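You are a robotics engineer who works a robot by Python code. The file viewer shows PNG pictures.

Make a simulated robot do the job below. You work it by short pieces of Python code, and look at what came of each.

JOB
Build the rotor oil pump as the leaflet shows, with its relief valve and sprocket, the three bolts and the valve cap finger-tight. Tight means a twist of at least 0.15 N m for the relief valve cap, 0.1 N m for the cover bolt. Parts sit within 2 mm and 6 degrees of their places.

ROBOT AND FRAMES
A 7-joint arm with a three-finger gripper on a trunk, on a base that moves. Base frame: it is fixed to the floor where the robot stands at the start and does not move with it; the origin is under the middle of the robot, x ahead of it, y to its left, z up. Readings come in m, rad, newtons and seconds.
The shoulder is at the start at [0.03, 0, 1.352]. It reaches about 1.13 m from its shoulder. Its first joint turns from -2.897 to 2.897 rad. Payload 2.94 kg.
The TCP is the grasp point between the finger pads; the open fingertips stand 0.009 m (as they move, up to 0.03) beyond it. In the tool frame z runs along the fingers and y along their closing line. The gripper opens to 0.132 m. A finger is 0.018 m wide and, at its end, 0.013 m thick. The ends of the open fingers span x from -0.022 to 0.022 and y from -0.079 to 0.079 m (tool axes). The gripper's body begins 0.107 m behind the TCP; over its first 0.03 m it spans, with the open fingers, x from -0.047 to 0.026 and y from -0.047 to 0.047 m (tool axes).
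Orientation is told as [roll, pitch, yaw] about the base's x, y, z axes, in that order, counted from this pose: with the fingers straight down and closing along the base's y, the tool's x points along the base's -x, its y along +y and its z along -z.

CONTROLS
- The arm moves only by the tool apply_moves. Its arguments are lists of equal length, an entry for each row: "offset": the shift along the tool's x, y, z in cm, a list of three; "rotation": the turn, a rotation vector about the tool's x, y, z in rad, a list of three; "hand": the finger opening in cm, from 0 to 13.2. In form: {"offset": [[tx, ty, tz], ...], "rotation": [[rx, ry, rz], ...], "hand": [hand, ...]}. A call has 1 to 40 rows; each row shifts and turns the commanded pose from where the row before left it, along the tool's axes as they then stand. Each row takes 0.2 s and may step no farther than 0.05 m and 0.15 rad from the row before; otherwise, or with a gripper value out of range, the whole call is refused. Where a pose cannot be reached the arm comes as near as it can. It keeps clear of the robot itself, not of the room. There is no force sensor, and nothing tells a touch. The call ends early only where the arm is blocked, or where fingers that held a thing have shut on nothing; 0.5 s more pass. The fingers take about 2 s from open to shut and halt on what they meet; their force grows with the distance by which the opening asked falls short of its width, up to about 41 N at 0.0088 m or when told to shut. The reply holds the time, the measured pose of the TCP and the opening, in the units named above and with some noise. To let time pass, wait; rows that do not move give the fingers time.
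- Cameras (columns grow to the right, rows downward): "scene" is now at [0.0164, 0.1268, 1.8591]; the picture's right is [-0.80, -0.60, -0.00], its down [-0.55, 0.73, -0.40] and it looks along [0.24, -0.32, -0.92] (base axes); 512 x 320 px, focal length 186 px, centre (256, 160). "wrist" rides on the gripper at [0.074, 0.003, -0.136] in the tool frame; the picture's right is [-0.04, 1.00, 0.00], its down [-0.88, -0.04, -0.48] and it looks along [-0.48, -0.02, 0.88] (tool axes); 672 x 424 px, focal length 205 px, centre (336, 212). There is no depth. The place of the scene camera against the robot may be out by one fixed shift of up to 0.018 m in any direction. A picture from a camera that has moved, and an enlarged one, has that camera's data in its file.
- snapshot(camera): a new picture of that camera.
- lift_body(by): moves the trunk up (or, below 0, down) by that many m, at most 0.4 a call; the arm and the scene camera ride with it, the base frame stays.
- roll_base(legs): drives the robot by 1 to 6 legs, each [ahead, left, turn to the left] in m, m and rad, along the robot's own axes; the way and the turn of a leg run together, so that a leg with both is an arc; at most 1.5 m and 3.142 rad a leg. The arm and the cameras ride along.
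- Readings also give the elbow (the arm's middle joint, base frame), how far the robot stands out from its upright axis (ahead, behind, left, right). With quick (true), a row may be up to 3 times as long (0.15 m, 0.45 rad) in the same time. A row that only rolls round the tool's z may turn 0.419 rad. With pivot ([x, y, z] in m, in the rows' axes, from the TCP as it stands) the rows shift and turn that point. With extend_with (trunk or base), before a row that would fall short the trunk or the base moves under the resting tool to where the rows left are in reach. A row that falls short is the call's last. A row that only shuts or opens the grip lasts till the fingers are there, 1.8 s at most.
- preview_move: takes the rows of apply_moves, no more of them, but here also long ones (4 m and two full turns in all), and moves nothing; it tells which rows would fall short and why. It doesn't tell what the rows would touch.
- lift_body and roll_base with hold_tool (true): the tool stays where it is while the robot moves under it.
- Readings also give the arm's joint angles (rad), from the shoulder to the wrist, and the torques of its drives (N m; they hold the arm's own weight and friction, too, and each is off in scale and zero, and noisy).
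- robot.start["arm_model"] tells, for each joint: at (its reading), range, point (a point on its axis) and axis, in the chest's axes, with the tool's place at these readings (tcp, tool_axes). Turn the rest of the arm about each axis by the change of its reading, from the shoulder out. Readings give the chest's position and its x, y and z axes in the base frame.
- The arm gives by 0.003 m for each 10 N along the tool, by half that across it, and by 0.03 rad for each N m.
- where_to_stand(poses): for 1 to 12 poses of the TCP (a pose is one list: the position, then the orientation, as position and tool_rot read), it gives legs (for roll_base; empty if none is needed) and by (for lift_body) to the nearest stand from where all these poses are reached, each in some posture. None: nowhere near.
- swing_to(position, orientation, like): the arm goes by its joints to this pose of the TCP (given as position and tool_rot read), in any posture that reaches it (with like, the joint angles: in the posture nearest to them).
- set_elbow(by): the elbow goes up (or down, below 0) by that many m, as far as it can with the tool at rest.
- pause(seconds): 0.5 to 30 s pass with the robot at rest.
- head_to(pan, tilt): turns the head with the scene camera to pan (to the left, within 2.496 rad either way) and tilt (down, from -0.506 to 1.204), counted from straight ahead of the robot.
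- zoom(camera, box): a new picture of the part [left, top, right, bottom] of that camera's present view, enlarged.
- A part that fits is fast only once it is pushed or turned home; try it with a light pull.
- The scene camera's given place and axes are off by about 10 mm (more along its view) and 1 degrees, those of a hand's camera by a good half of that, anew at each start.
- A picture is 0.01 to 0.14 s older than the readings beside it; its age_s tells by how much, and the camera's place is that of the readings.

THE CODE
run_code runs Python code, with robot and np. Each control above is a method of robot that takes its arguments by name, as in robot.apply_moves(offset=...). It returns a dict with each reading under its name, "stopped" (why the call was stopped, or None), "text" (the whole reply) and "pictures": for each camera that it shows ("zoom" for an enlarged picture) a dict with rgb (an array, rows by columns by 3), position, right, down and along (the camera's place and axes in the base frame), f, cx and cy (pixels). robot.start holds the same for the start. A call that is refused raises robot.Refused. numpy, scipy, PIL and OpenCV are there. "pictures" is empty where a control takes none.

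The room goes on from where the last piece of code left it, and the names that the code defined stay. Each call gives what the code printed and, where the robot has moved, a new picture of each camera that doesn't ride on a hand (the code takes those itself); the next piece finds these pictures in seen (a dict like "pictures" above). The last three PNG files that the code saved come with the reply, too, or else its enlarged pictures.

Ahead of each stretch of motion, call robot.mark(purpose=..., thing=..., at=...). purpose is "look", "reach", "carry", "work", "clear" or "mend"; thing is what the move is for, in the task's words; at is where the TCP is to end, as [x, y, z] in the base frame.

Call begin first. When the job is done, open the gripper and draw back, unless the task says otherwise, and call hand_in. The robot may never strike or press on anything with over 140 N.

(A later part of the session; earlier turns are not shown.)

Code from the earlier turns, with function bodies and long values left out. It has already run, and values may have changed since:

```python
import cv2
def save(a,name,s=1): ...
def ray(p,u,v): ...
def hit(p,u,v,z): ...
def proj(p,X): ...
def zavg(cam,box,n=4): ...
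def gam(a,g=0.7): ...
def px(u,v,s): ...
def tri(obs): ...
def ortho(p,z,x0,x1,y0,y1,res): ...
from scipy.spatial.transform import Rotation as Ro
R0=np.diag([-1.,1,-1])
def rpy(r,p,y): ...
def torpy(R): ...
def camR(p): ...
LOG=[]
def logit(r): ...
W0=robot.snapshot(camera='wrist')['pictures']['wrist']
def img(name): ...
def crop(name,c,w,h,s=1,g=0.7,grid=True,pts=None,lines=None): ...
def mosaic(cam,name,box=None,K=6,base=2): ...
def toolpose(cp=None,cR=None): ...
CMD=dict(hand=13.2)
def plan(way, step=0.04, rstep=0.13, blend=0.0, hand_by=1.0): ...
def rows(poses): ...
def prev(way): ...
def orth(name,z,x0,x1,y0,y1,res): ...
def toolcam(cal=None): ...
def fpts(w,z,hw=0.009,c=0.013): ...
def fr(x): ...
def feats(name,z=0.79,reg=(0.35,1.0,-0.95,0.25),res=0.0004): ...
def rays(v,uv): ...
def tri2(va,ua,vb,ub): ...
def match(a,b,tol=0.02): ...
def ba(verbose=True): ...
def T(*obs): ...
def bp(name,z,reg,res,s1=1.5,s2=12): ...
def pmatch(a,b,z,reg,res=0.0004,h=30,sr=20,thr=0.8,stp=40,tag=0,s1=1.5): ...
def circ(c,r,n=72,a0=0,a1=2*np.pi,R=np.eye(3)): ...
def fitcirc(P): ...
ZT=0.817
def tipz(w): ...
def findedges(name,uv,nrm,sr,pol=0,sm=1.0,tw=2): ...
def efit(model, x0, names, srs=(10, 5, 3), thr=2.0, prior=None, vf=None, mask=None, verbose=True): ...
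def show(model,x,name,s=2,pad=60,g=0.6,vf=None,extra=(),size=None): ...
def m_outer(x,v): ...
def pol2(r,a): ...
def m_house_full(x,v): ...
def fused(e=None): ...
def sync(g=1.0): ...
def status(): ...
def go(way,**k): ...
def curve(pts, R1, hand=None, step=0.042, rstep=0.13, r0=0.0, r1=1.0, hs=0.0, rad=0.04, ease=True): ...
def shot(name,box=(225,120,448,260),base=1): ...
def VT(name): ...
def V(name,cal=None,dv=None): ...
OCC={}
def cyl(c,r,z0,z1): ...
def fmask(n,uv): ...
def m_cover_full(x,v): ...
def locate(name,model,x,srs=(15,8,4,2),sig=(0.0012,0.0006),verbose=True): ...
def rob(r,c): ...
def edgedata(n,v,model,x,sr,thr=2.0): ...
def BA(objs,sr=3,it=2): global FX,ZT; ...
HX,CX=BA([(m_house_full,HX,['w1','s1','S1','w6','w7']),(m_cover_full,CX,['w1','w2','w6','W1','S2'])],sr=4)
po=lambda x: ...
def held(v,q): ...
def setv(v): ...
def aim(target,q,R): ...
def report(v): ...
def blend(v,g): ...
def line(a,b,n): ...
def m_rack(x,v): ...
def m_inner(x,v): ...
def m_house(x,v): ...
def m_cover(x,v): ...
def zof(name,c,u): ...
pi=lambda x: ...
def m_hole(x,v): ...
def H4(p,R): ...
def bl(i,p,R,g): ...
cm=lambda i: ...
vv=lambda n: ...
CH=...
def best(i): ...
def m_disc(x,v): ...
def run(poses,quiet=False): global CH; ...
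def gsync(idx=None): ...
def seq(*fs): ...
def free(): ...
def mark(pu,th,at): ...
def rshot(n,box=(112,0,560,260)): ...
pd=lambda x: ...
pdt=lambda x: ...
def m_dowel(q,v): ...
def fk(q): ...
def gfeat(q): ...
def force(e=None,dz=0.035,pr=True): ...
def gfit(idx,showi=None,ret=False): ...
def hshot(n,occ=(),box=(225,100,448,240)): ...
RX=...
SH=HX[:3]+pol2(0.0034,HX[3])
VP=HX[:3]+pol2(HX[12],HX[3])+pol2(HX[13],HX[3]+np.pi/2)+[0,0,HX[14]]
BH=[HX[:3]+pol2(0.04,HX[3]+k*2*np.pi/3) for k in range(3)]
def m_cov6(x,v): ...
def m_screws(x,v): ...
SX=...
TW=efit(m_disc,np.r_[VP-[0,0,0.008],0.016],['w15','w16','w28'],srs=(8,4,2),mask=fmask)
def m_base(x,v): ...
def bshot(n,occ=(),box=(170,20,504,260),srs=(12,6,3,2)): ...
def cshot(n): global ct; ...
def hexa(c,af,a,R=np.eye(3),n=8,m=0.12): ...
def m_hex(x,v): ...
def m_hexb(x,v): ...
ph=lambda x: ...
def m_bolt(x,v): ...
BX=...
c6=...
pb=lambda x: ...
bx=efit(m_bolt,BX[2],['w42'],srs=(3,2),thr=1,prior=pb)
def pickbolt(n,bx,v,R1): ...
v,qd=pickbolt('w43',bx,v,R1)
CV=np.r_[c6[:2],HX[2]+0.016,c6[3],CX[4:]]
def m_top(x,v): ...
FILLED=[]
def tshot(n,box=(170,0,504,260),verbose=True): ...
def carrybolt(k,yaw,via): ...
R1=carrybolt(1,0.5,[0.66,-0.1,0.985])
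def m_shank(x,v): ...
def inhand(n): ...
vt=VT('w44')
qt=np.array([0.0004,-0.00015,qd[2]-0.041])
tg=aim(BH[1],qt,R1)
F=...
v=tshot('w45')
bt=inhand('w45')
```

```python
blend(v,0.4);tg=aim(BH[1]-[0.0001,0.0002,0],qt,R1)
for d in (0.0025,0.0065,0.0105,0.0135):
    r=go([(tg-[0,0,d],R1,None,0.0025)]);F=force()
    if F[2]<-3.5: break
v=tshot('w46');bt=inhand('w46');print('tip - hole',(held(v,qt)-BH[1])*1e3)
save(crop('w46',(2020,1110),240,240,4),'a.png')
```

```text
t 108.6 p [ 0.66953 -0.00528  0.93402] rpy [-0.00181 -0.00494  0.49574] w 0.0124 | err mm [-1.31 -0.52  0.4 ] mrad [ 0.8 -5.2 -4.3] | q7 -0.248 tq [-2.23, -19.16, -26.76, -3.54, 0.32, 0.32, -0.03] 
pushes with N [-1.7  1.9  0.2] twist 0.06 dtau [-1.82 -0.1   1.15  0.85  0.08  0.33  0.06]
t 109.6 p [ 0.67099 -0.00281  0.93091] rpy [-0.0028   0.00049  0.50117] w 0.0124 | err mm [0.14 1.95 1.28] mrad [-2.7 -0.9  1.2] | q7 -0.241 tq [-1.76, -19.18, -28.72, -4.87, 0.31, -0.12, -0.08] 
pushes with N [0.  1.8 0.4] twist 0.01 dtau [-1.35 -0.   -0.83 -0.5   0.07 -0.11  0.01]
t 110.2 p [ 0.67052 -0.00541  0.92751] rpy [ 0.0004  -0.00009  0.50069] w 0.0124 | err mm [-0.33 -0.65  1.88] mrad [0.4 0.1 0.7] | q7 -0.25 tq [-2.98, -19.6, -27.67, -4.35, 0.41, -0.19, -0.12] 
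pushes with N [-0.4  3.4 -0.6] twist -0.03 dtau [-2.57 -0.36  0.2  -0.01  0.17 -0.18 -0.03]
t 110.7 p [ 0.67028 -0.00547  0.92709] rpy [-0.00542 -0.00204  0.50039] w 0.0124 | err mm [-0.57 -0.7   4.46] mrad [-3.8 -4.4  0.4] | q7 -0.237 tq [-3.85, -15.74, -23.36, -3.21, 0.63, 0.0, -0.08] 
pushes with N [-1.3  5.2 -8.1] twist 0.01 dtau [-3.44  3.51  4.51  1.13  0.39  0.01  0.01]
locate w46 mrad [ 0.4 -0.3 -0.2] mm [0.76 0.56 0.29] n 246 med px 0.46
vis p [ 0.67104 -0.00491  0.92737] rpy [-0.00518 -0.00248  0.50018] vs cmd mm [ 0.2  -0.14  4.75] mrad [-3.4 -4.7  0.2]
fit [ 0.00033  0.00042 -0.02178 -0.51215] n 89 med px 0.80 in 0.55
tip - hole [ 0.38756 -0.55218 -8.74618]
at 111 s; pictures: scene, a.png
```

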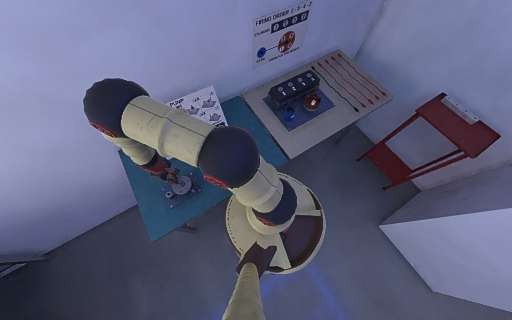

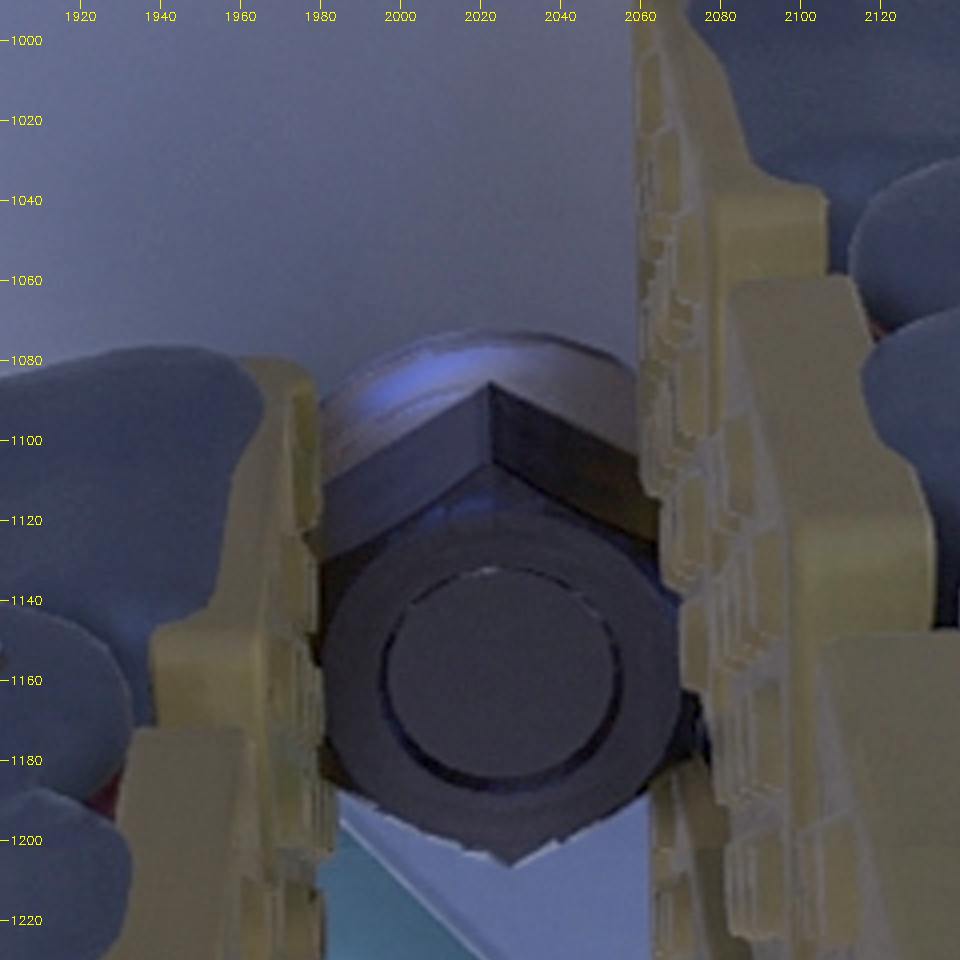

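```python
def spin(ang,piv=(0,0),hand=None,pre=(),post=(),step=0.4,quiet=False):
    # pre/post: lists of (world shift, hand); ang>0 is clockwise seen from above
    global CH
    p,R,h=CMD['p'].copy(),CMD['R'].copy(),CMD['hand'];pv=R0@np.array([piv[0],piv[1],0.0]);o=[];ro=[];hs=[];P0=H4(p,R)
    def lin(items):
        nonlocal p,h
        for d,hh in items:
            h=h if hh is None else hh;o.append([float(a) for a in R.T@np.array(d,float)*100]);ro.append([0.,0.,0.]);hs.append(float(h));p=p+d
    lin(pre)
    n=int(np.ceil(abs(ang)/step-1e-9));h=h if hand is None else hand
    for i in range(n):
        o.append([0.,0.,0.]);ro.append([0.,0.,float(ang/n)]);hs.append(float(h));c=p+R@pv;R=R@Ro.from_rotvec([0,0,ang/n]).as_matrix();p=c-R@pv
    lin(post)
    kw=dict(pivot=[float(a) for a in pv]) if np.any(pv) else {}
    r=robot.apply_moves(offset=o,rotation=ro,hand=hs,**kw)
    CMD.update(p=p,R=R,hand=h);CH=CH@np.linalg.inv(P0)@H4(p,R)
    logit(r);LOG[-1]['cmd']=dict(CMD);LOG[-1]['ch']=CH.copy();status();return r
mark('work','cover bolt',BH[1]+[0,0,0.049])
r=spin(np.pi,piv=(0.00033,0.00042),pre=[(np.array([0.0002,-0.0007,0.0022]),None)]);F=force();print(r['text'])
v=tshot('w47');bt=inhand('w47');print('flange - cover',(held(v,bt[:3])-BH[1]-[0,0,0.027])*1e3)
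save(np.hstack([show(m_top,None,'w47',s=0.7,size=(1200,1143)),crop('w47',(2020,1140),200,200,4)]),'a.png')
```

```text
t 113.0 p [ 0.67023 -0.00344  0.9269 ] rpy [ 0.00297  0.00396 -2.64161] w 0.0124 | err mm [-0.99  0.97  2.08] mrad [-0.7 -4.9 -0. ] | q7 2.897 tq [-2.2, -17.71, -25.27, -3.55, 0.36, 0.19, -0.03] 
pushes with N [-1.2  2.2 -3.3] twist 0.06 dtau [-1.79  1.51  2.61  0.79  0.12  0.2   0.06]
clock: 113.0
position: [0.6705, -0.0037, 0.9275]
tool_rot: [0.003, 0.004, -2.643]
width: 0.0124
joint angles: [-0.251, 0.515, 0.754, 1.534, -0.005, 0.33, 2.897]
joint torques: [-2.2, -17.71, -25.27, -3.55, 0.36, 0.19, -0.03]
elbow: [0.4932, -0.046, 1.5722]
joints allow a turn about the tool's z of: [0.0, -5.76]
trunk travel left (down, up): [-0.416, 0.124]
robot x, y, heading: [0.1385, -0.1347, 0.004]
stands out: [0.622, 0.287, 0.27, 0.27]
chest position: [0.1453, -0.1308, 1.3514]
chest axes: [[1.0, -0.0002, -0.0048], [0.0002, 1.0, -0.0014], [0.0048, 0.0014, 1.0]]
head pan, tilt: [-0.923, 1.155]
locate w47 mrad [-0.1  0.3  0. ] mm [ 0.89 -0.44 -0.3 ] n 140 med px 0.39
vis p [ 0.67112 -0.00388  0.9266 ] rpy [ 0.00289  0.00365 -2.64159] vs cmd mm [-0.1   0.53  1.78] mrad [-0.8 -4.6 -0. ]
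fit [ 0.0004   0.00053 -0.02178 -0.4443 ] n 88 med px 0.41 in 0.66
flange - cover [-0.24769 -0.04458  4.47909]
at 113 s; pictures: scene, a.png
```

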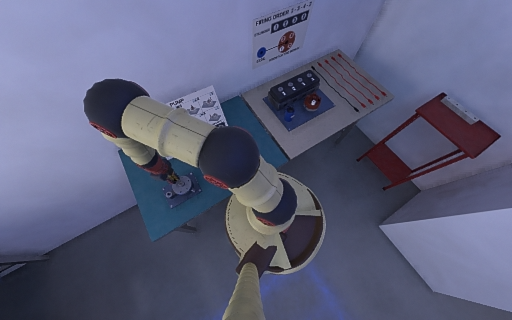

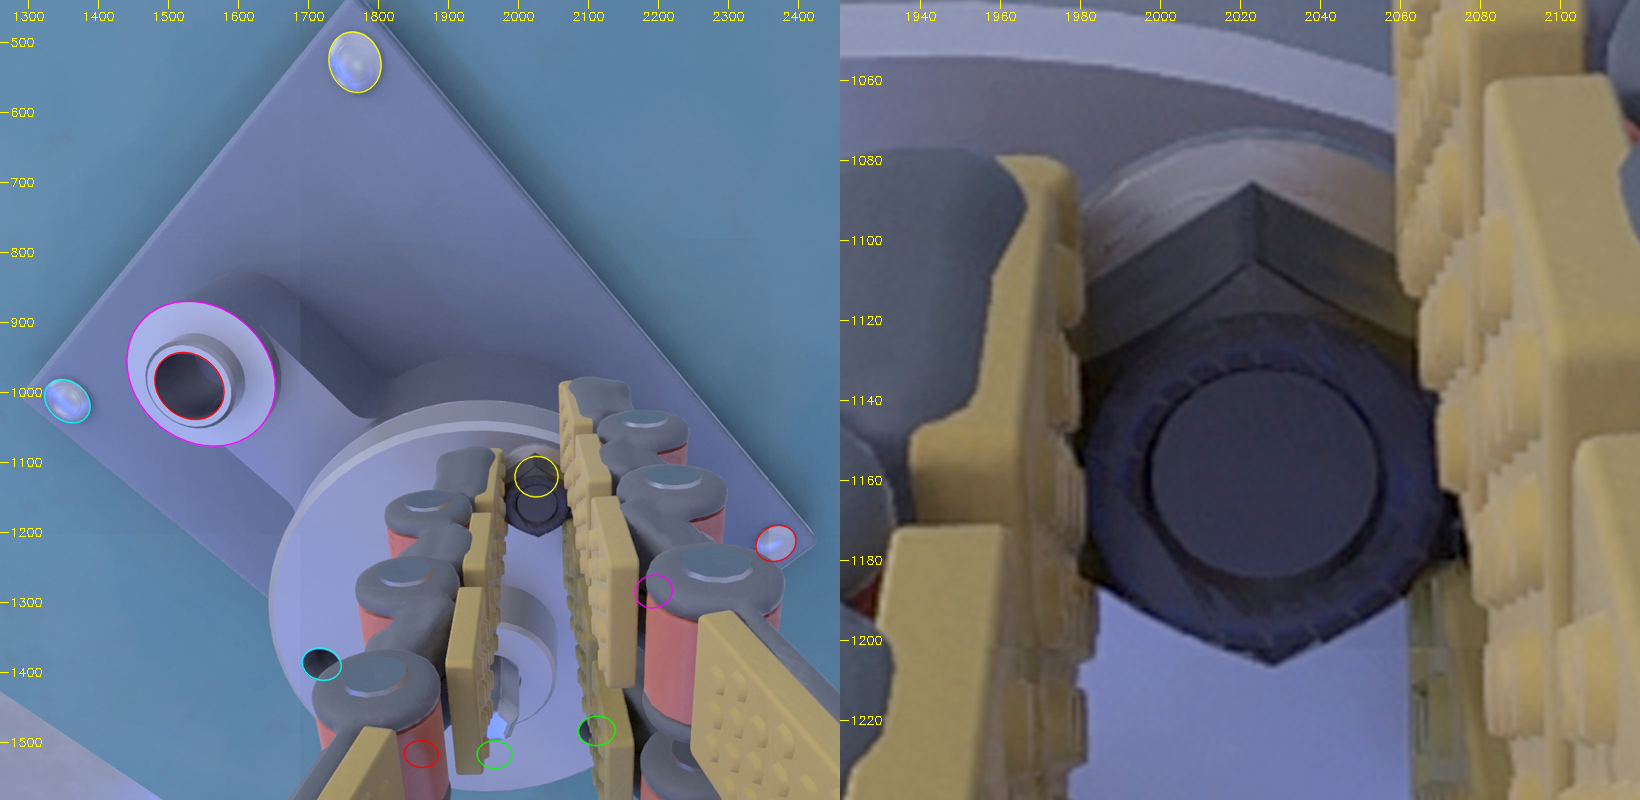

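```python
def m_bolt2(x,v):
    d=x[:2]-v['position'][:2];a=np.arctan2(d[1],d[0]);o=[]
    for L in hexa(x[:3]-[0,0,0.0003],0.013,x[3]+np.pi/6,m=0.15):
        o.append((L,1))
    return o+[(circ(x[:3]-[0,0,0.0005],0.0039,40),-1)]
def boltz(n,k,z0,pr=True):
    v=V(n);yaw=torpy(v['tR'])[2];f=pol2(1,yaw)
    x=efit(m_bolt2,np.r_[BH[k][:2],z0,yaw-np.pi/6],[n],srs=(4,2),thr=1,prior=lambda x:[((x[:3]-BH[k])@f)/1e-5],verbose=False)
    q=R0@v['tR'].T@(x[:3]-v['tp'])
    print('flange gap %.2f'%((x[2]-BH[k][2]-0.027)*1e3),'side %.2f'%(np.cross(f,x[:3]-BH[k])[2]*1e3),'in tool',np.round(q*1e3,2),'angle in hand %.3f'%(x[3]-yaw+np.pi/6));return x
x=boltz('w46',1,0.9056);x=boltz('w47',1,0.9048)
NW=[47]
def nxt(): NW[0]+=1;return 'w%d'%NW[0]
def multi(items,piv=(0,0)):
    # items: ('d',shift) ('h',hand) ('r',angle)
    global CH
    p,R,h=CMD['p'].copy(),CMD['R'].copy(),CMD['hand'];pv=R0@np.array([piv[0],piv[1],0.0]);o=[];ro=[];hs=[];P0=H4(p,R)
    for it in items:
        k,a=it[:2]
        if k=='d': o.append([float(b) for b in R.T@np.array(a,float)*100]);ro.append([0.,0.,0.]);hs.append(float(h));p=p+a
        elif k=='h': h=a;o.append([0.,0.,0.]);ro.append([0.,0.,0.]);hs.append(float(h))
        else:
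            n=int(np.ceil(abs(a)/(it[2] if len(it)>2 else 0.4)-1e-9))
            for i in range(n):
                o.append([0.,0.,0.]);ro.append([0.,0.,float(a/n)]);hs.append(float(h));c=p+R@pv;R=R@Ro.from_rotvec([0,0,a/n]).as_matrix();p=c-R@pv
    kw=dict(pivot=[float(a) for a in pv]) if np.any(pv) else {}
    r=robot.apply_moves(offset=o,rotation=ro,hand=hs,**kw)
    CMD.update(p=p,R=R,hand=h);CH=CH@np.linalg.inv(P0)@H4(p,R)
    logit(r);LOG[-1]['cmd']=dict(CMD);LOG[-1]['ch']=CH.copy();status();return r
PV=(0,0.00045);turned=np.pi
r=multi([('d',np.array([0.0002,-0.0002,0.001])),('h',2.1),('r',-np.pi),('h',0.55),('r',np.pi)],PV);F=force();turned+=np.pi
n=nxt();v=tshot(n);x=boltz(n,1,x[2]-0.0006)
save(show(m_bolt2,x,n,s=4,size=(220,220)),'a.png')
```

```text
flange gap 5.08 side 0.10 in tool [  0.43   0.41 -21.95] angle in hand 0.116
flange gap 4.97 side -0.08 in tool [  0.16   0.53 -21.29] angle in hand 0.086
t 118.7 p [ 0.67045 -0.00354  0.92478] rpy [ 0.00273 -0.00272 -2.64452] w 0.0124 | err mm [-0.97  1.07 -1.05] mrad [-3.7  1.1 -2.9] | q7 2.897 tq [-1.49, -20.17, -29.87, -4.84, 0.46, 0.32, -0.11] 
pushes with N [-1.4  1.9  4.5] twist -0.02 dtau [-1.08 -0.94 -1.99 -0.5   0.22  0.33 -0.02]
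locate w48 mrad [0.4 0.1 0. ] mm [ 0.83 -0.21  0.46] n 140 med px 0.46
vis p [ 0.67127 -0.00375  0.92524] rpy [ 0.00234 -0.00257 -2.64449] vs cmd mm [-0.15  0.86 -0.59] mrad [-3.3  1.1 -2.9]
flange gap 4.10 side -0.17 in tool [  0.22   0.49 -20.8 ] angle in hand -0.001
at 119 s; pictures: scene, a.png
```

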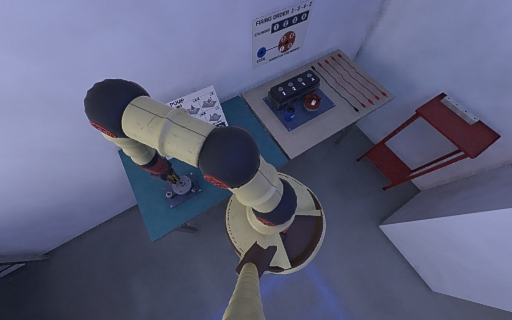

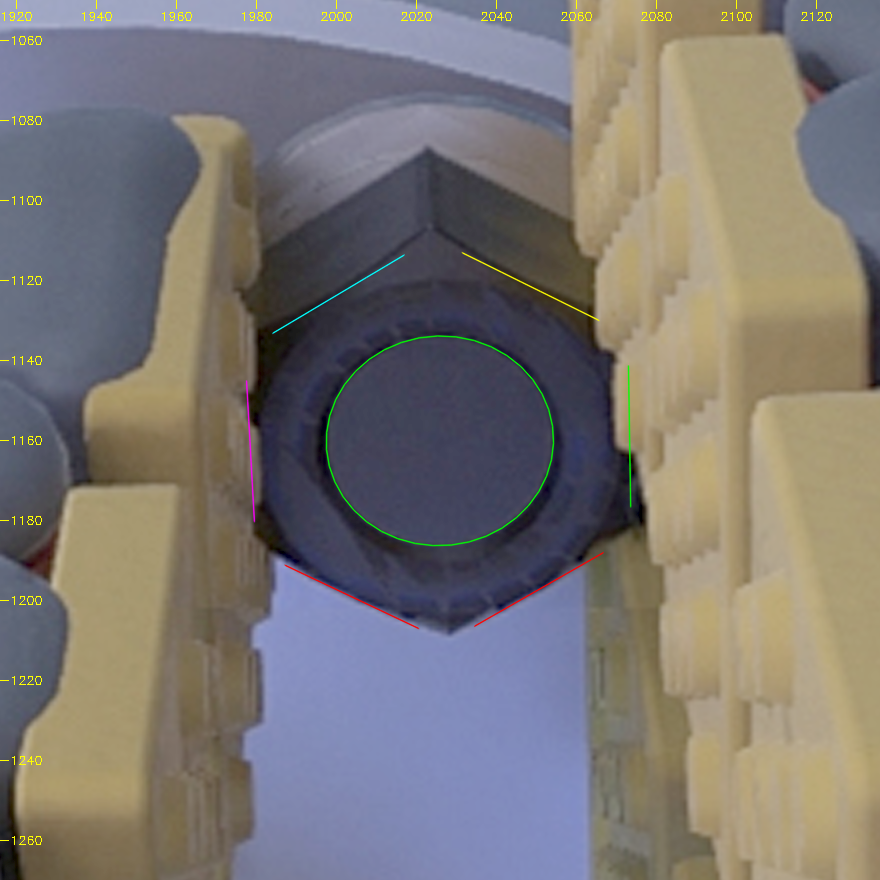

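```python
def cycle(k,ang=np.pi,back=None,op=2.1):
    global F,x,v,turned
    dz=(x[2]-0.0004+0.0216)-CMD['p'][2]
    d=np.r_[np.clip(-F[:2]*0.00006,-4e-4,4e-4),np.clip(dz,-0.0012,0.001)]
    multi([('h',op),('r',-(back or ang)),('d',d),('h',0.55),('r',ang)],PV);F=force();turned+=ang
    n=nxt();v=tshot(n,verbose=False);print('turns %.2f'%(turned/2/np.pi),end=' ');x=boltz(n,k,x[2]-0.0006*ang/np.pi)
    save(show(m_bolt2,x,n,s=4,size=(220,220)),'a.png')
    return LOG[-1]['joint torques'][6]+0.09
for i in range(4):
    tw=cycle(1)
    if tw>0.12 or np.linalg.norm(F)>14 or x[2]-BH[1][2]-0.027<0.0012: break
```

```text
t 124.4 p [ 0.6703  -0.00356  0.92433] rpy [ 0.00427 -0.00163 -2.64609] w 0.0124 | err mm [-1.2   1.17 -1.31] mrad [-4.5 -0.6 -4.5] | q7 2.906 tq [-2.96, -19.96, -28.32, -3.77, 0.44, 1.2, -0.14] 
pushes with N [-4.4  2.6  6.7] twist -0.05 dtau [-2.55 -0.78 -0.45  0.56  0.2   1.21 -0.05]
vis p [ 0.67088 -0.0038   0.92467] rpy [ 0.00389 -0.00161 -2.64565] vs cmd mm [-0.62  0.92 -0.97] mrad [-4.2 -0.4 -4.1]
turns 1.50 flange gap 3.89 side -0.27 in tool [ -0.13   0.5  -20.43] angle in hand 0.082
t 129.9 p [ 0.67141 -0.0038   0.92567] rpy [-0.00107  0.00267 -2.64203] w 0.0128 | err mm [-0.36  1.08  0.23] mrad [ 2.2 -1.8 -0.4] | q7 2.887 tq [0.16, -19.25, -27.52, -3.78, 0.07, 0.44, -0.15] 
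pushes with N [-1.  -1.7  1.5] twist -0.06 dtau [ 0.57 -0.02  0.37  0.56 -0.17  0.45 -0.06]
vis p [ 0.67184 -0.00423  0.92524] rpy [-0.001    0.00231 -2.64159] vs cmd mm [ 0.07  0.65 -0.19] mrad [ 2.  -1.5  0. ]
turns 2.00 flange gap 3.12 side 0.01 in tool [  0.6    0.04 -21.78] angle in hand -0.066
t 135.8 p [ 0.67183 -0.00382  0.92584] rpy [-0.0003   0.00461 -2.63947] w 0.0128 | err mm [0.01 0.96 1.19] mrad [ 2.5 -3.9  2.1] | q7 2.88 tq [1.38, -18.77, -24.95, -2.07, 0.19, 1.31, -0.05] 
pushes with N [-3.7 -3.   2.2] twist 0.04 dtau [ 1.79  0.42  2.92  2.26 -0.05  1.32  0.04]
vis p [ 0.67212 -0.00404  0.92581] rpy [-0.00049  0.00426 -2.63937] vs cmd mm [0.29 0.74 1.15] mrad [ 2.5 -3.5  2.2]
turns 2.50 flange gap 2.25 side -0.01 in tool [  0.98   0.04 -23.21] angle in hand 0.014
t 141.8 p [ 0.67055 -0.00324  0.92265] rpy [ 0.00029 -0.00465 -2.64729] w 0.0115 | err mm [-1.5   1.36 -1.15] mrad [-2.5  4.  -5.7] | q7 2.897 tq [-0.28, -20.11, -31.35, -6.77, 0.29, -1.55, -0.11] 
pushes with N [ 4.7  1.3 -2.4] twist -0.02 dtau [ 0.13 -0.74 -3.44 -2.42  0.05 -1.54 -0.02]
vis p [ 0.6713  -0.0038   0.92308] rpy [ 0.00001 -0.00473 -2.64735] vs cmd mm [-0.75  0.8  -0.71] mrad [-2.3  4.2 -5.8]
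turns 3.00 flange gap 1.64 side -0.14 in tool [  0.18   0.51 -21.1 ] angle in hand 0.076
at 142 s; pictures: scene, a.png
```

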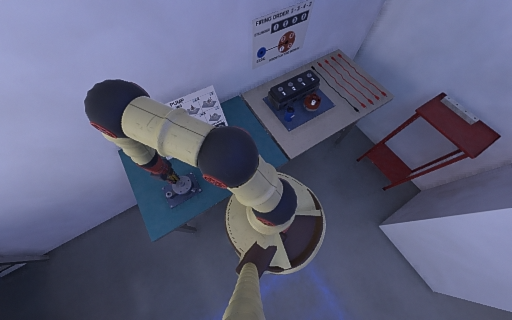

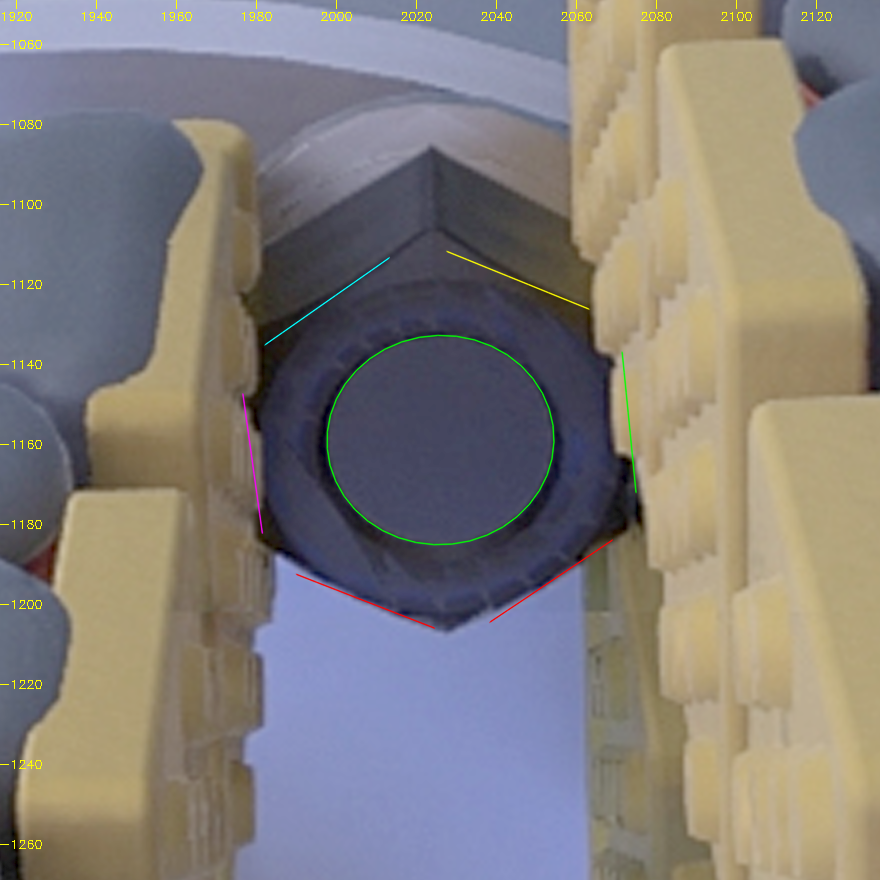

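```python
def more(a):
    global F,turned
    multi([('r',a,0.27)],PV);F=force();turned+=a;print('turns %.3f'%(turned/2/np.pi));return LOG[-1]['joint torques'][6]+0.09
tw=cycle(1)
if tw<0.12:
    tw=cycle(1,ang=np.pi/2,back=np.pi)
    for i in range(3):
        if tw>0.12: break
        tw=more(np.pi/6)
n=nxt();v=tshot(n,verbose=False);x=boltz(n,1,x[2]-0.0003);save(show(m_bolt2,x,n,s=4,size=(220,220)),'a.png')
```

```text
t 148.1 p [ 0.66959 -0.00463  0.92348] rpy [ 0.00457 -0.00447 -2.64162] w 0.0128 | err mm [-2.18  0.04  0.29] mrad [-6.2  1.7 -0. ] | q7 2.906 tq [-1.68, -22.23, -31.84, -5.43, 0.21, -0.21, -0.08] 
pushes with N [0.2 1.3 6.1] twist 0.01 dtau [-1.27 -2.99 -3.94 -1.09 -0.03 -0.2   0.01]
vis p [ 0.6709  -0.0045   0.92336] rpy [ 0.00442 -0.00439 -2.6419 ] vs cmd mm [-0.87  0.18  0.18] mrad [-6.   1.7 -0.3]
turns 3.50 flange gap 0.96 side -0.00 in tool [ -0.5    0.13 -22.05] angle in hand -0.036
t 153.4 p [ 0.67058 -0.00482  0.92381] rpy [-0.00417 -0.00121 -1.07555] w 0.0118 | err mm [-0.99  0.54  1.3 ] mrad [-3.1  3.1 -4.8] | q7 1.335 tq [-4.23, -19.35, -28.74, -4.66, 0.8, 0.09, -0.15] 
pushes with N [-1.8  6.3  1.4] twist -0.06 dtau [-3.82 -0.1  -0.78 -0.28  0.56  0.1  -0.06]
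vis p [ 0.67079 -0.00431  0.92413] rpy [-0.00423 -0.00132 -1.07581] vs cmd mm [-0.79  1.05  1.63] mrad [-3.2  3.1 -5. ]
turns 3.75 flange gap 0.38 side -0.03 in tool [  0.41   0.49 -23.41] angle in hand 0.140
t 154.3 p [ 0.67011 -0.00498  0.92437] rpy [ 0.00158 -0.00267 -1.59467] w 0.0118 | err mm [-1.41  0.16  1.86] mrad [-2.7 -1.5 -0.3] | q7 1.85 tq [-1.01, -19.97, -29.11, -4.78, 0.47, -0.61, -0.11] 
pushes with N [ 1.2  2.1 -0.8] twist -0.02 dtau [-0.6  -0.77 -1.21 -0.44  0.23 -0.6  -0.02]
turns 3.833
t 155.3 p [ 0.67078 -0.00445  0.92406] rpy [-0.00175 -0.00199 -2.12036] w 0.0118 | err mm [-0.81  0.47  1.56] mrad [-0.8  2.5 -2.4] | q7 2.367 tq [0.96, -20.17, -30.19, -5.94, -0.11, -1.07, 0.01] 
pushes with N [ 3.9 -2.2 -1.3] twist 0.10 dtau [ 1.37 -0.91 -2.27 -1.59 -0.35 -1.06  0.1 ]
turns 3.917
t 156.0 p [ 0.67093 -0.00329  0.92428] rpy [-0.00167 -0.00254 -2.63751] w 0.0118 | err mm [-0.82  1.47  1.77] mrad [0.2 3.  4.1] | q7 2.883 tq [-1.53, -19.9, -30.3, -5.68, 0.21, -0.56, -0.03] 
pushes with N [1.6 1.4 0.6] twist 0.06 dtau [-1.12 -0.61 -2.32 -1.29 -0.03 -0.55  0.06]
turns 4.000
vis p [ 0.67159 -0.00388  0.92397] rpy [-0.00169 -0.0029  -2.63758] vs cmd mm [-0.17  0.87  1.46] mrad [0.1 3.4 4. ]
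flange gap 0.32 side 0.04 in tool [  0.42   0.52 -23.31] angle in hand -0.052
at 156 s; pictures: scene, a.png
```

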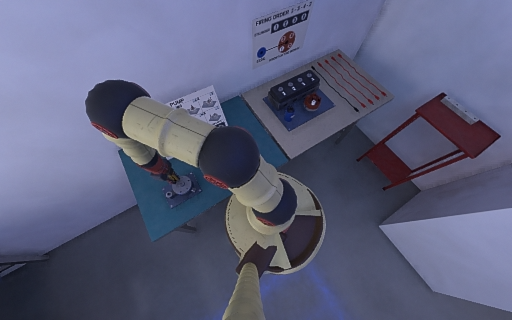

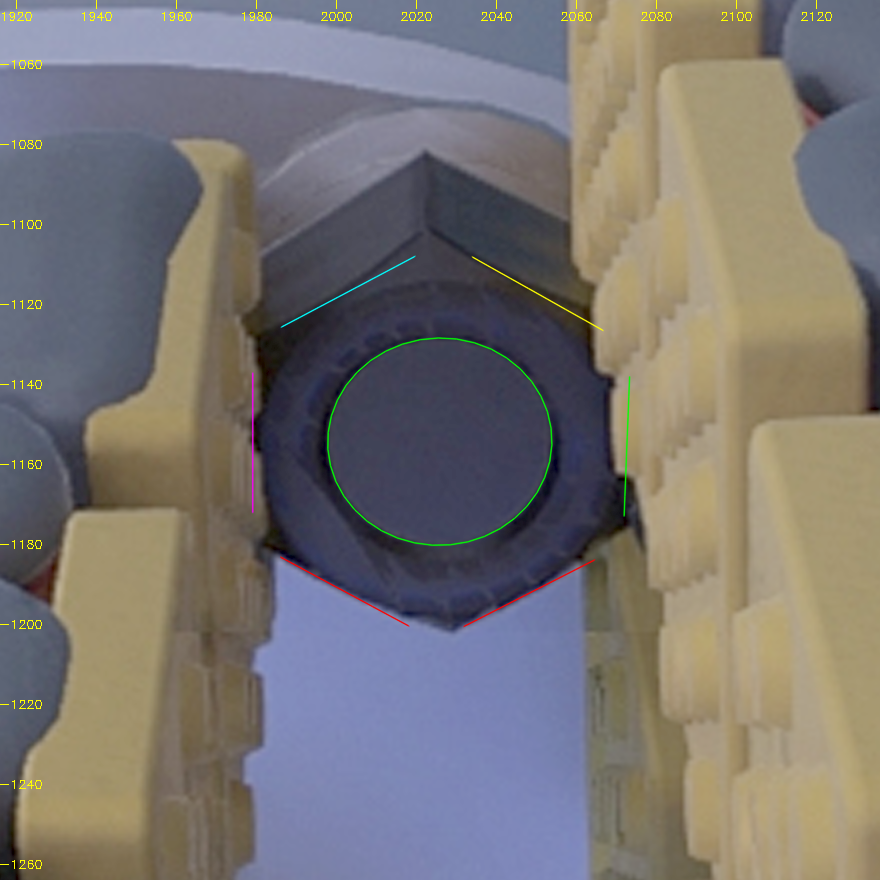

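```python
tw=cycle(1,ang=0.35,back=np.pi)
for i in range(7):
    if tw>0.15: break
    tw=more(0.27)
n=nxt();v=tshot(n,verbose=False);x=boltz(n,1,x[2]);save(show(m_bolt2,x,n,s=4,size=(220,220)),'a.png')
```

```text
t 160.5 p [ 0.67035 -0.00507  0.923  ] rpy [-0.00541 -0.00666  0.15577] w 0.0118 | err mm [-1.6   0.61  1.14] mrad [-4.3 -7.4  5.7] | q7 0.113 tq [-3.34, -18.2, -26.14, -3.07, 0.97, 1.26, 0.06] 
pushes with N [-5.4  5.4  3. ] twist 0.15 dtau [-2.93  0.96  1.72  1.23  0.73  1.27  0.15]
vis p [ 0.67062 -0.00504  0.92345] rpy [-0.00526 -0.00696  0.15549] vs cmd mm [-1.32  0.63  1.6 ] mrad [-4.1 -7.7  5.5]
turns 4.06 flange gap 0.03 side 0.03 in tool [  0.66   0.57 -23.08] angle in hand 0.098
t 161.2 p [ 0.67126 -0.00516  0.92286] rpy [-0.00203 -0.00304 -0.11524] w 0.0129 | err mm [-0.56  0.51  1.  ] mrad [-2.4 -2.8  4.8] | q7 0.374 tq [-2.55, -19.51, -27.47, -3.85, 0.74, 0.15, -0.15] 
pushes with N [-1.8  4.3  0.5] twist -0.06 dtau [-2.14 -0.31  0.41  0.46  0.5   0.16 -0.06]
turns 4.099
t 161.9 p [ 0.67134 -0.00445  0.92285] rpy [-0.00703 -0.00145 -0.38718] w 0.0129 | err mm [-0.36  1.2   0.99] mrad [-7.1  1.3  2.8] | q7 0.661 tq [-3.55, -19.63, -27.9, -4.38, 1.45, -0.11, -0.36] 
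pushes with N [-2.2  8.8  0.2] twist -0.27 dtau [-3.14 -0.37  0.04 -0.02  1.21 -0.1  -0.27]
turns 4.142
t 162.5 p [ 0.67104 -0.00444  0.9232 ] rpy [-0.0035  -0.00078 -0.65883] w 0.0129 | err mm [-0.56  1.15  1.34] mrad [-3.2  1.5  1.2] | q7 0.913 tq [-2.89, -19.66, -28.29, -4.61, 0.01, -0.26, 0.23] 
pushes with N [ 0.4  1.5 -0.3] twist 0.32 dtau [-2.48 -0.42 -0.39 -0.27 -0.23 -0.25  0.32]
turns 4.185
vis p [ 0.67082 -0.00461  0.92342] rpy [-0.00396 -0.00102 -0.65839] vs cmd mm [-0.78  0.98  1.56] mrad [-3.8  1.6  1.6]
flange gap -0.02 side -0.09 in tool [  0.34   0.41 -23.09] angle in hand -0.024
at 162 s; pictures: scene, a.png
```

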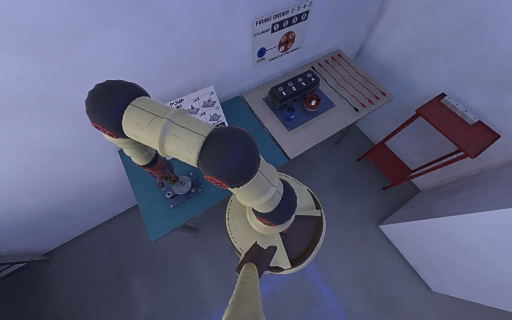

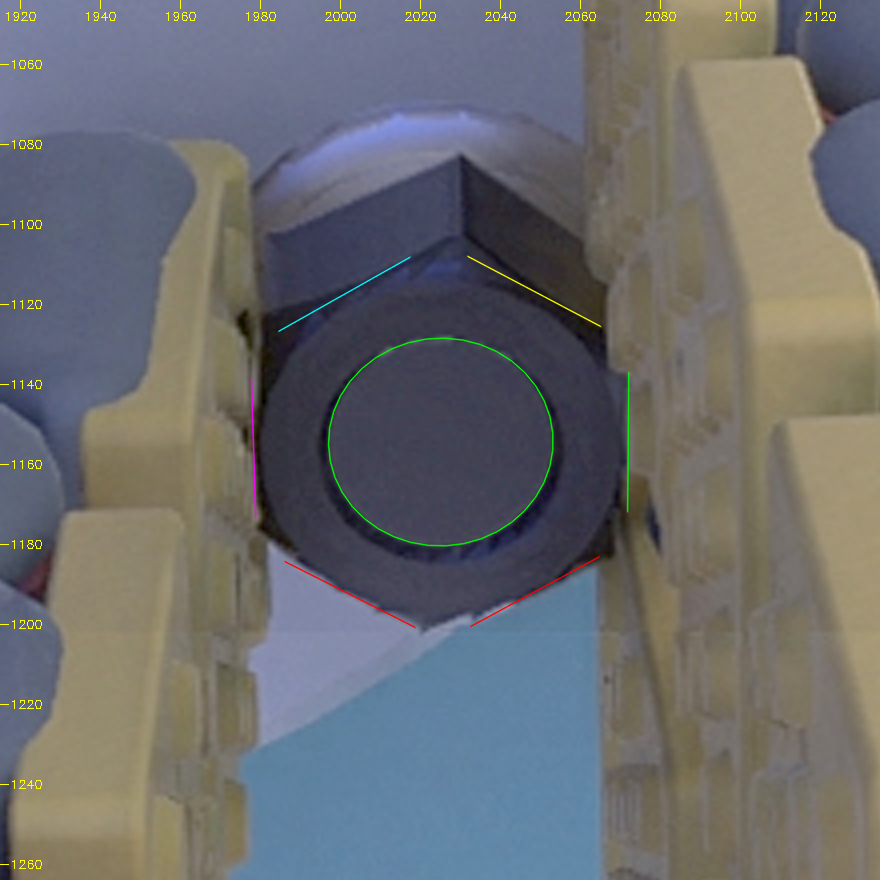

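```python
def m_hexbase(x,v):
    # near lower edges of the hex and near vertical edge
    d=v['position'][:2]-x[:2];d/=np.linalg.norm(d);o=[]
    for L in hexa(x[:3]-[0,0,0.009],0.013,x[3]+np.pi/6,m=0.15)[2:4]: o.append((L,1))
    return o
def bang(n,x,lag=0.0):
    v=V(n);yaw=torpy(v['tR'])[2]
    y=efit(m_hexbase,np.r_[x[:3],yaw-np.pi/6+lag],[n],srs=(6,3,2),thr=1,prior=lambda y:(y[:3]-x[:3])/[1e-4,1e-4,1e-3],verbose=False)
    print(n,'bolt angle %.3f lag %.3f'%(y[3]+np.pi/6,y[3]+np.pi/6-yaw));return y
n0=n;x0=x.copy();bang('w%d'%(NW[0]-1),x);bang(n0,x0,0.15)
tw=more(0.2)
n=nxt();v=tshot(n,verbose=False);x=boltz(n,1,x[2]);y=bang(n,x,0.25)
save(np.hstack([crop(m,(2024,1140),160,180,3.5,g=0.6) for m in('w%d'%(NW[0]-2),n0,n)]),'a.png')
```

```text
w56 bolt angle 0.260 lag 0.105
w57 bolt angle -0.796 lag -0.137
t 163.1 p [ 0.6701  -0.0047   0.92288] rpy [ 0.00157 -0.00314 -0.85595] w 0.012 | err mm [-1.44  0.83  1.02] mrad [-1.3 -3.2  4.1] | q7 1.105 tq [0.57, -19.11, -27.17, -3.73, 0.33, 0.54, 0.07] 
pushes with N [-1.5 -0.9  1.6] twist 0.16 dtau [0.98 0.07 0.7  0.58 0.09 0.55 0.16]
turns 4.216
vis p [ 0.67039 -0.00457  0.92348] rpy [ 0.00106 -0.00257 -0.85499] vs cmd mm [-1.14  0.95  1.62] mrad [-1.3 -2.5  5. ]
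flange gap -0.01 side -0.15 in tool [  0.53   0.6  -23.15] angle in hand 0.088
w58 bolt angle -0.801 lag 0.054
at 163 s; pictures: scene, a.png
```

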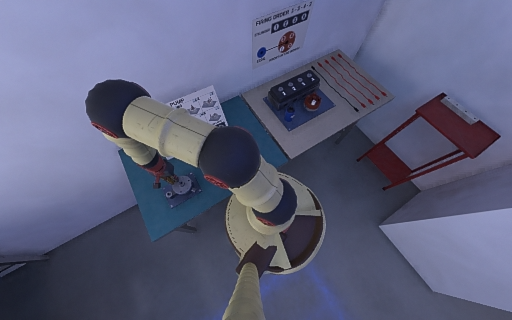

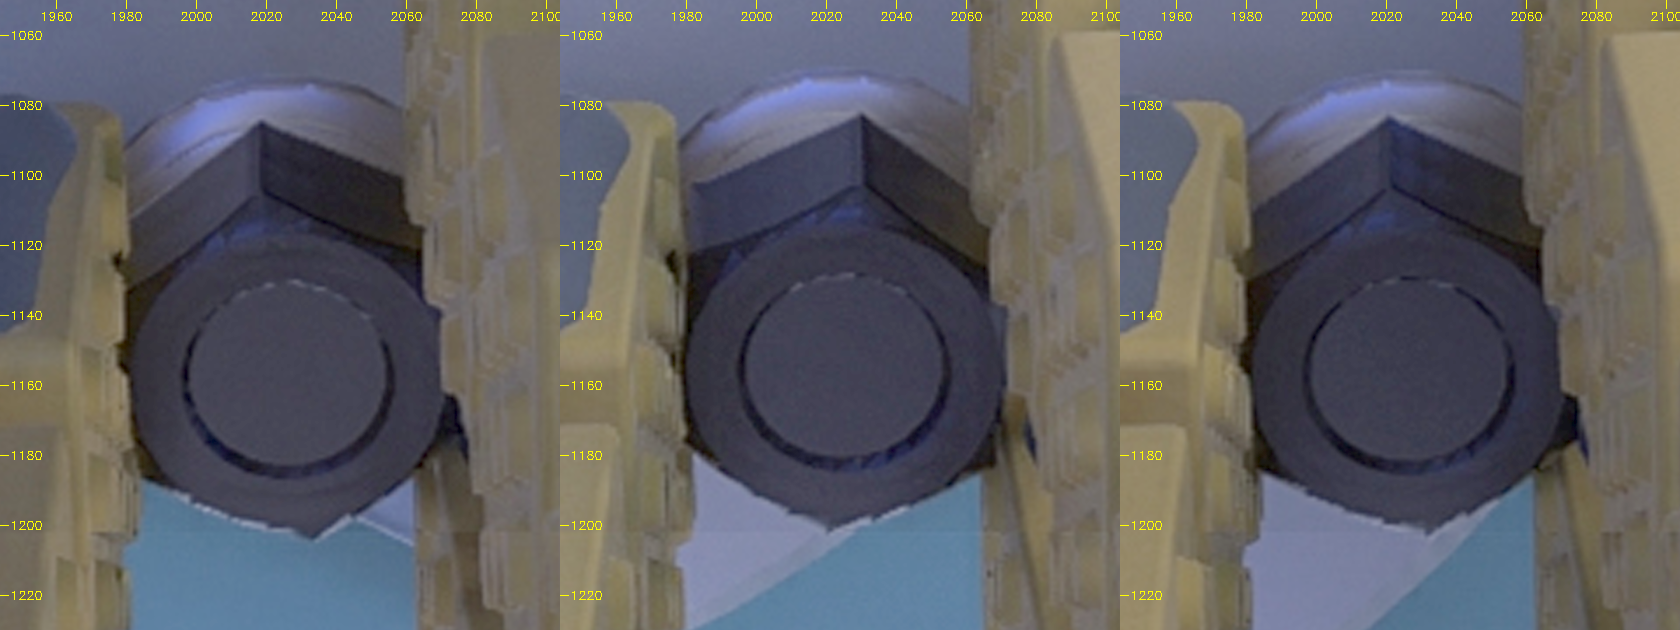

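```python
q7=LOG[-1]['joint angles'][6]
for lim in (-2.93,-2.97,-2.995,-3.05):
    a=lim-q7;print(lim,robot.preview_move(offset=[[0,0,0]]*12,rotation=[[0,0,a/12]]*12,hand=[2.1]*12)['text'])
Rw=camR(W0);v0=V(dict(cam='wrist',position=W0['position'],right=Rw[:,0],down=Rw[:,1],along=Rw[:,2],f=W0['f'],cx=336,cy=212))
nn=pol2(1,HX[3]+np.pi/2);ll=pol2(1,HX[3]+np.pi)
uv_=lambda p:np.round([p@nn,p@ll],3)
print('table corner',uv_(hit(v0,331,188,ZT)),'edge',uv_(hit(v0,603,273,ZT)),'robot',uv_(np.array([0.1385,-0.1347,0])),'b0',uv_(BH[0]))
A=gam(cv2.resize(W0['rgb'][120:220,280:380],None,fx=9,fy=9,interpolation=cv2.INTER_CUBIC),0.6);save(A,'a.png')
save(crop('s1',(1080,1370),300,220,3.5,g=0.55),'b.png')
```

```text
-2.93 every row is in reach
-2.97 every row is in reach
-2.995 every row is in reach
-3.05 every row is in reach
table corner [ 0.42  -0.385] edge [0.421 0.465] robot [ 0.177 -0.077] b0 [0.595 0.174]
at 163 s; pictures: scene, a.png, b.png
```

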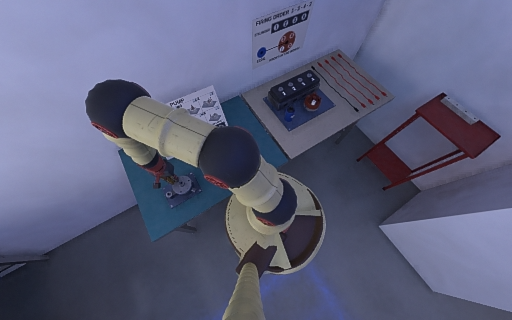

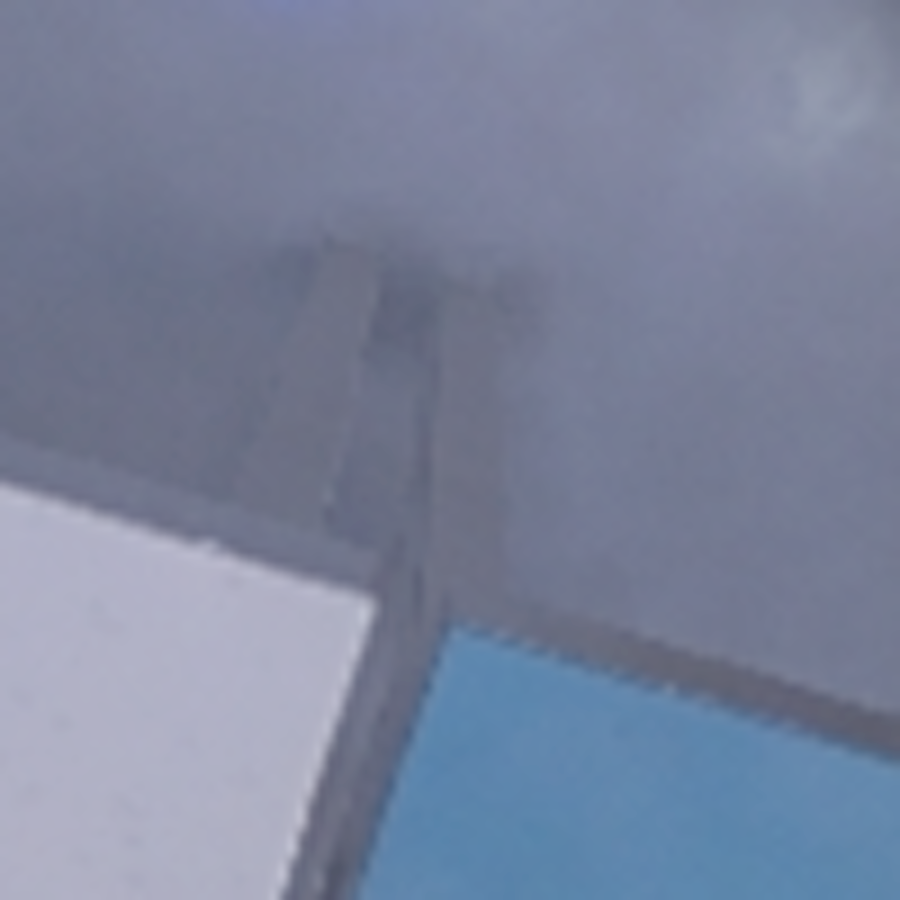

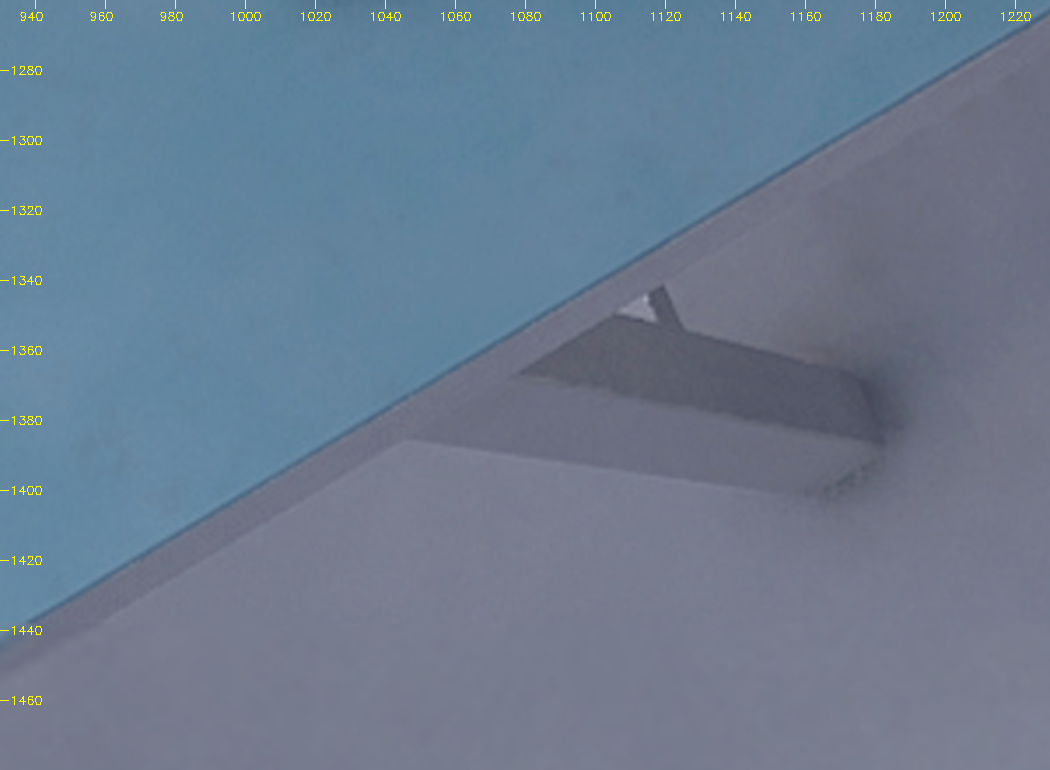

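```python
print('legs',uv_(hit(v0,280+440/9,120+283/9,0)),uv_(hit(v0,280+495/9,120+295/9,0)),uv_(hit(v0,280+380/9,120+258/9,0)),uv_(hit(V('s1'),1183,1387,0)))
for lim in (-3.1,-3.2,-3.35,-3.6):
    a=lim-q7;print(lim,robot.preview_move(offset=[[0,0,0]]*12,rotation=[[0,0,a/12]]*12,hand=[2.1]*12)['text'])
print(np.linalg.norm((CV[:3]+pol2(0.0034,CV[3])-BH[0])[:2]))
```

```text
legs [ 0.511 -0.375] [ 0.506 -0.338] [ 0.508 -0.418] [0.508 0.425]
-3.1 every row is in reach
-3.2 would fall short: row 12 (row 12: joint 7 at its end (1 is at the shoulder); short by 0.0 m and 0.175 rad; the last pose is in reach with the trunk moved by 0.05 m; with extend_with the robot looks for a place from which the rows are in reach)
-3.35 would fall short: row 12 (row 12: joint 3, 7 at its end (1 is at the shoulder); short by 0.001 m and 0.192 rad; another posture of the arm reaches the last pose; with extend_with the robot looks for a place from which the rows are in reach)
-3.6 would fall short: row 11, 12 (row 11: joint 7 at its end (1 is at the shoulder); short by 0.001 m and 0.07 rad; another posture of the arm reaches the last pose; with extend_with the robot looks for a place from which the rows are in reach)
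0.03621921917893298
at 163 s; pictures: scene
```

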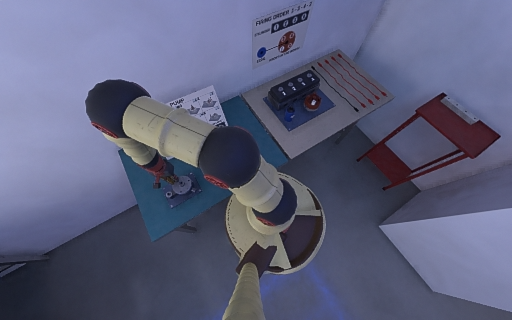

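```python
FILLED=[1]
mark('clear','cover bolt',CMD['p']+[0,0,0.04])
r=run(seq(lambda:plan([(CMD['p'],None,2.2)]),lambda:curve([CMD['p']+[0,0,0.036]],None,step=0.015)));free()
n=nxt();v=tshot(n);x=boltz(n,1,x[2]);bang(n,x,0.05)
save(show(m_top,None,n,s=1,size=(1200,1000)),'b.png')
gsync();R1=rpy(0,0,BX[1][3]+np.pi/6)
tg=BX[1][:3]+[0,0,0.029+0.006]
mark('reach','cover bolt',tg-[0,0,0.014])
r=run(curve([[0.66,-0.05,0.975],tg+[0,0.01,0.035],tg],R1,hand=2.2,r0=0.05,r1=0.88,rad=0.03));free()
n=nxt();v=rshot(n)
bx=efit(m_bolt,BX[1],[n],srs=(3,2),thr=1,prior=pb)
print('part in tool',R0@v['tR'].T@(bx[:3]-v['tp'])*1e3)
save(crop(n,(2016,1000),1200,900,1,lines=[proj(v,c[0]) for c in m_rack(RX,v)+m_bolt(bx,v)]),'a.png')
```

```text
t 165.5 p [ 0.67149 -0.00471  0.95948] rpy [ 0.00019 -0.00143 -0.85603] w 0.022 | err mm [-0.04  0.81  1.62] mrad [-1.  -1.1  4. ] | q7 1.107 tq [-0.92, -18.48, -28.54, -5.22, 0.19, -0.12, -0.07] 
locate w59 mrad [-0.  -0.2 -0.5] mm [ 0.74  0.43 -0.02] n 235 med px 0.46
vis p [ 0.67223 -0.00428  0.95946] rpy [ 0.00029 -0.00157 -0.85655] vs cmd mm [0.7  1.24 1.61] mrad [-1.  -1.2  3.5]
flange gap -0.24 side -0.09 in tool [ -0.49  -0.91 -59.36] angle in hand 0.057
w59 bolt angle -0.800 lag 0.056
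t 171.3 p [ 0.57029 -0.38722  0.89728] rpy [ 0.006   -0.00447  0.68756] w 0.022 | err mm [ 0.11  0.42 -0.19] mrad [ 7.5  0.4 -1.5] | q7 -1.283 tq [0.35, -18.14, -25.7, -3.02, 0.33, -0.05, -0.1] 
locate w60 mrad [-0.2 -0.1 -0.2] mm [-0.17 -0.16  0.39] n 57 med px 0.21
vis p [ 0.57011 -0.38738  0.89767] rpy [ 0.00581 -0.00439  0.68734] vs cmd mm [-0.07  0.26  0.2 ] mrad [ 7.3  0.3 -1.7]
fit [ 0.57015 -0.38772  0.8624   0.16098] n 89 med px 0.42 in 0.92
part in tool [ -0.33848  -0.48874 -35.26522]
at 171 s; pictures: scene, b.png, a.png
```

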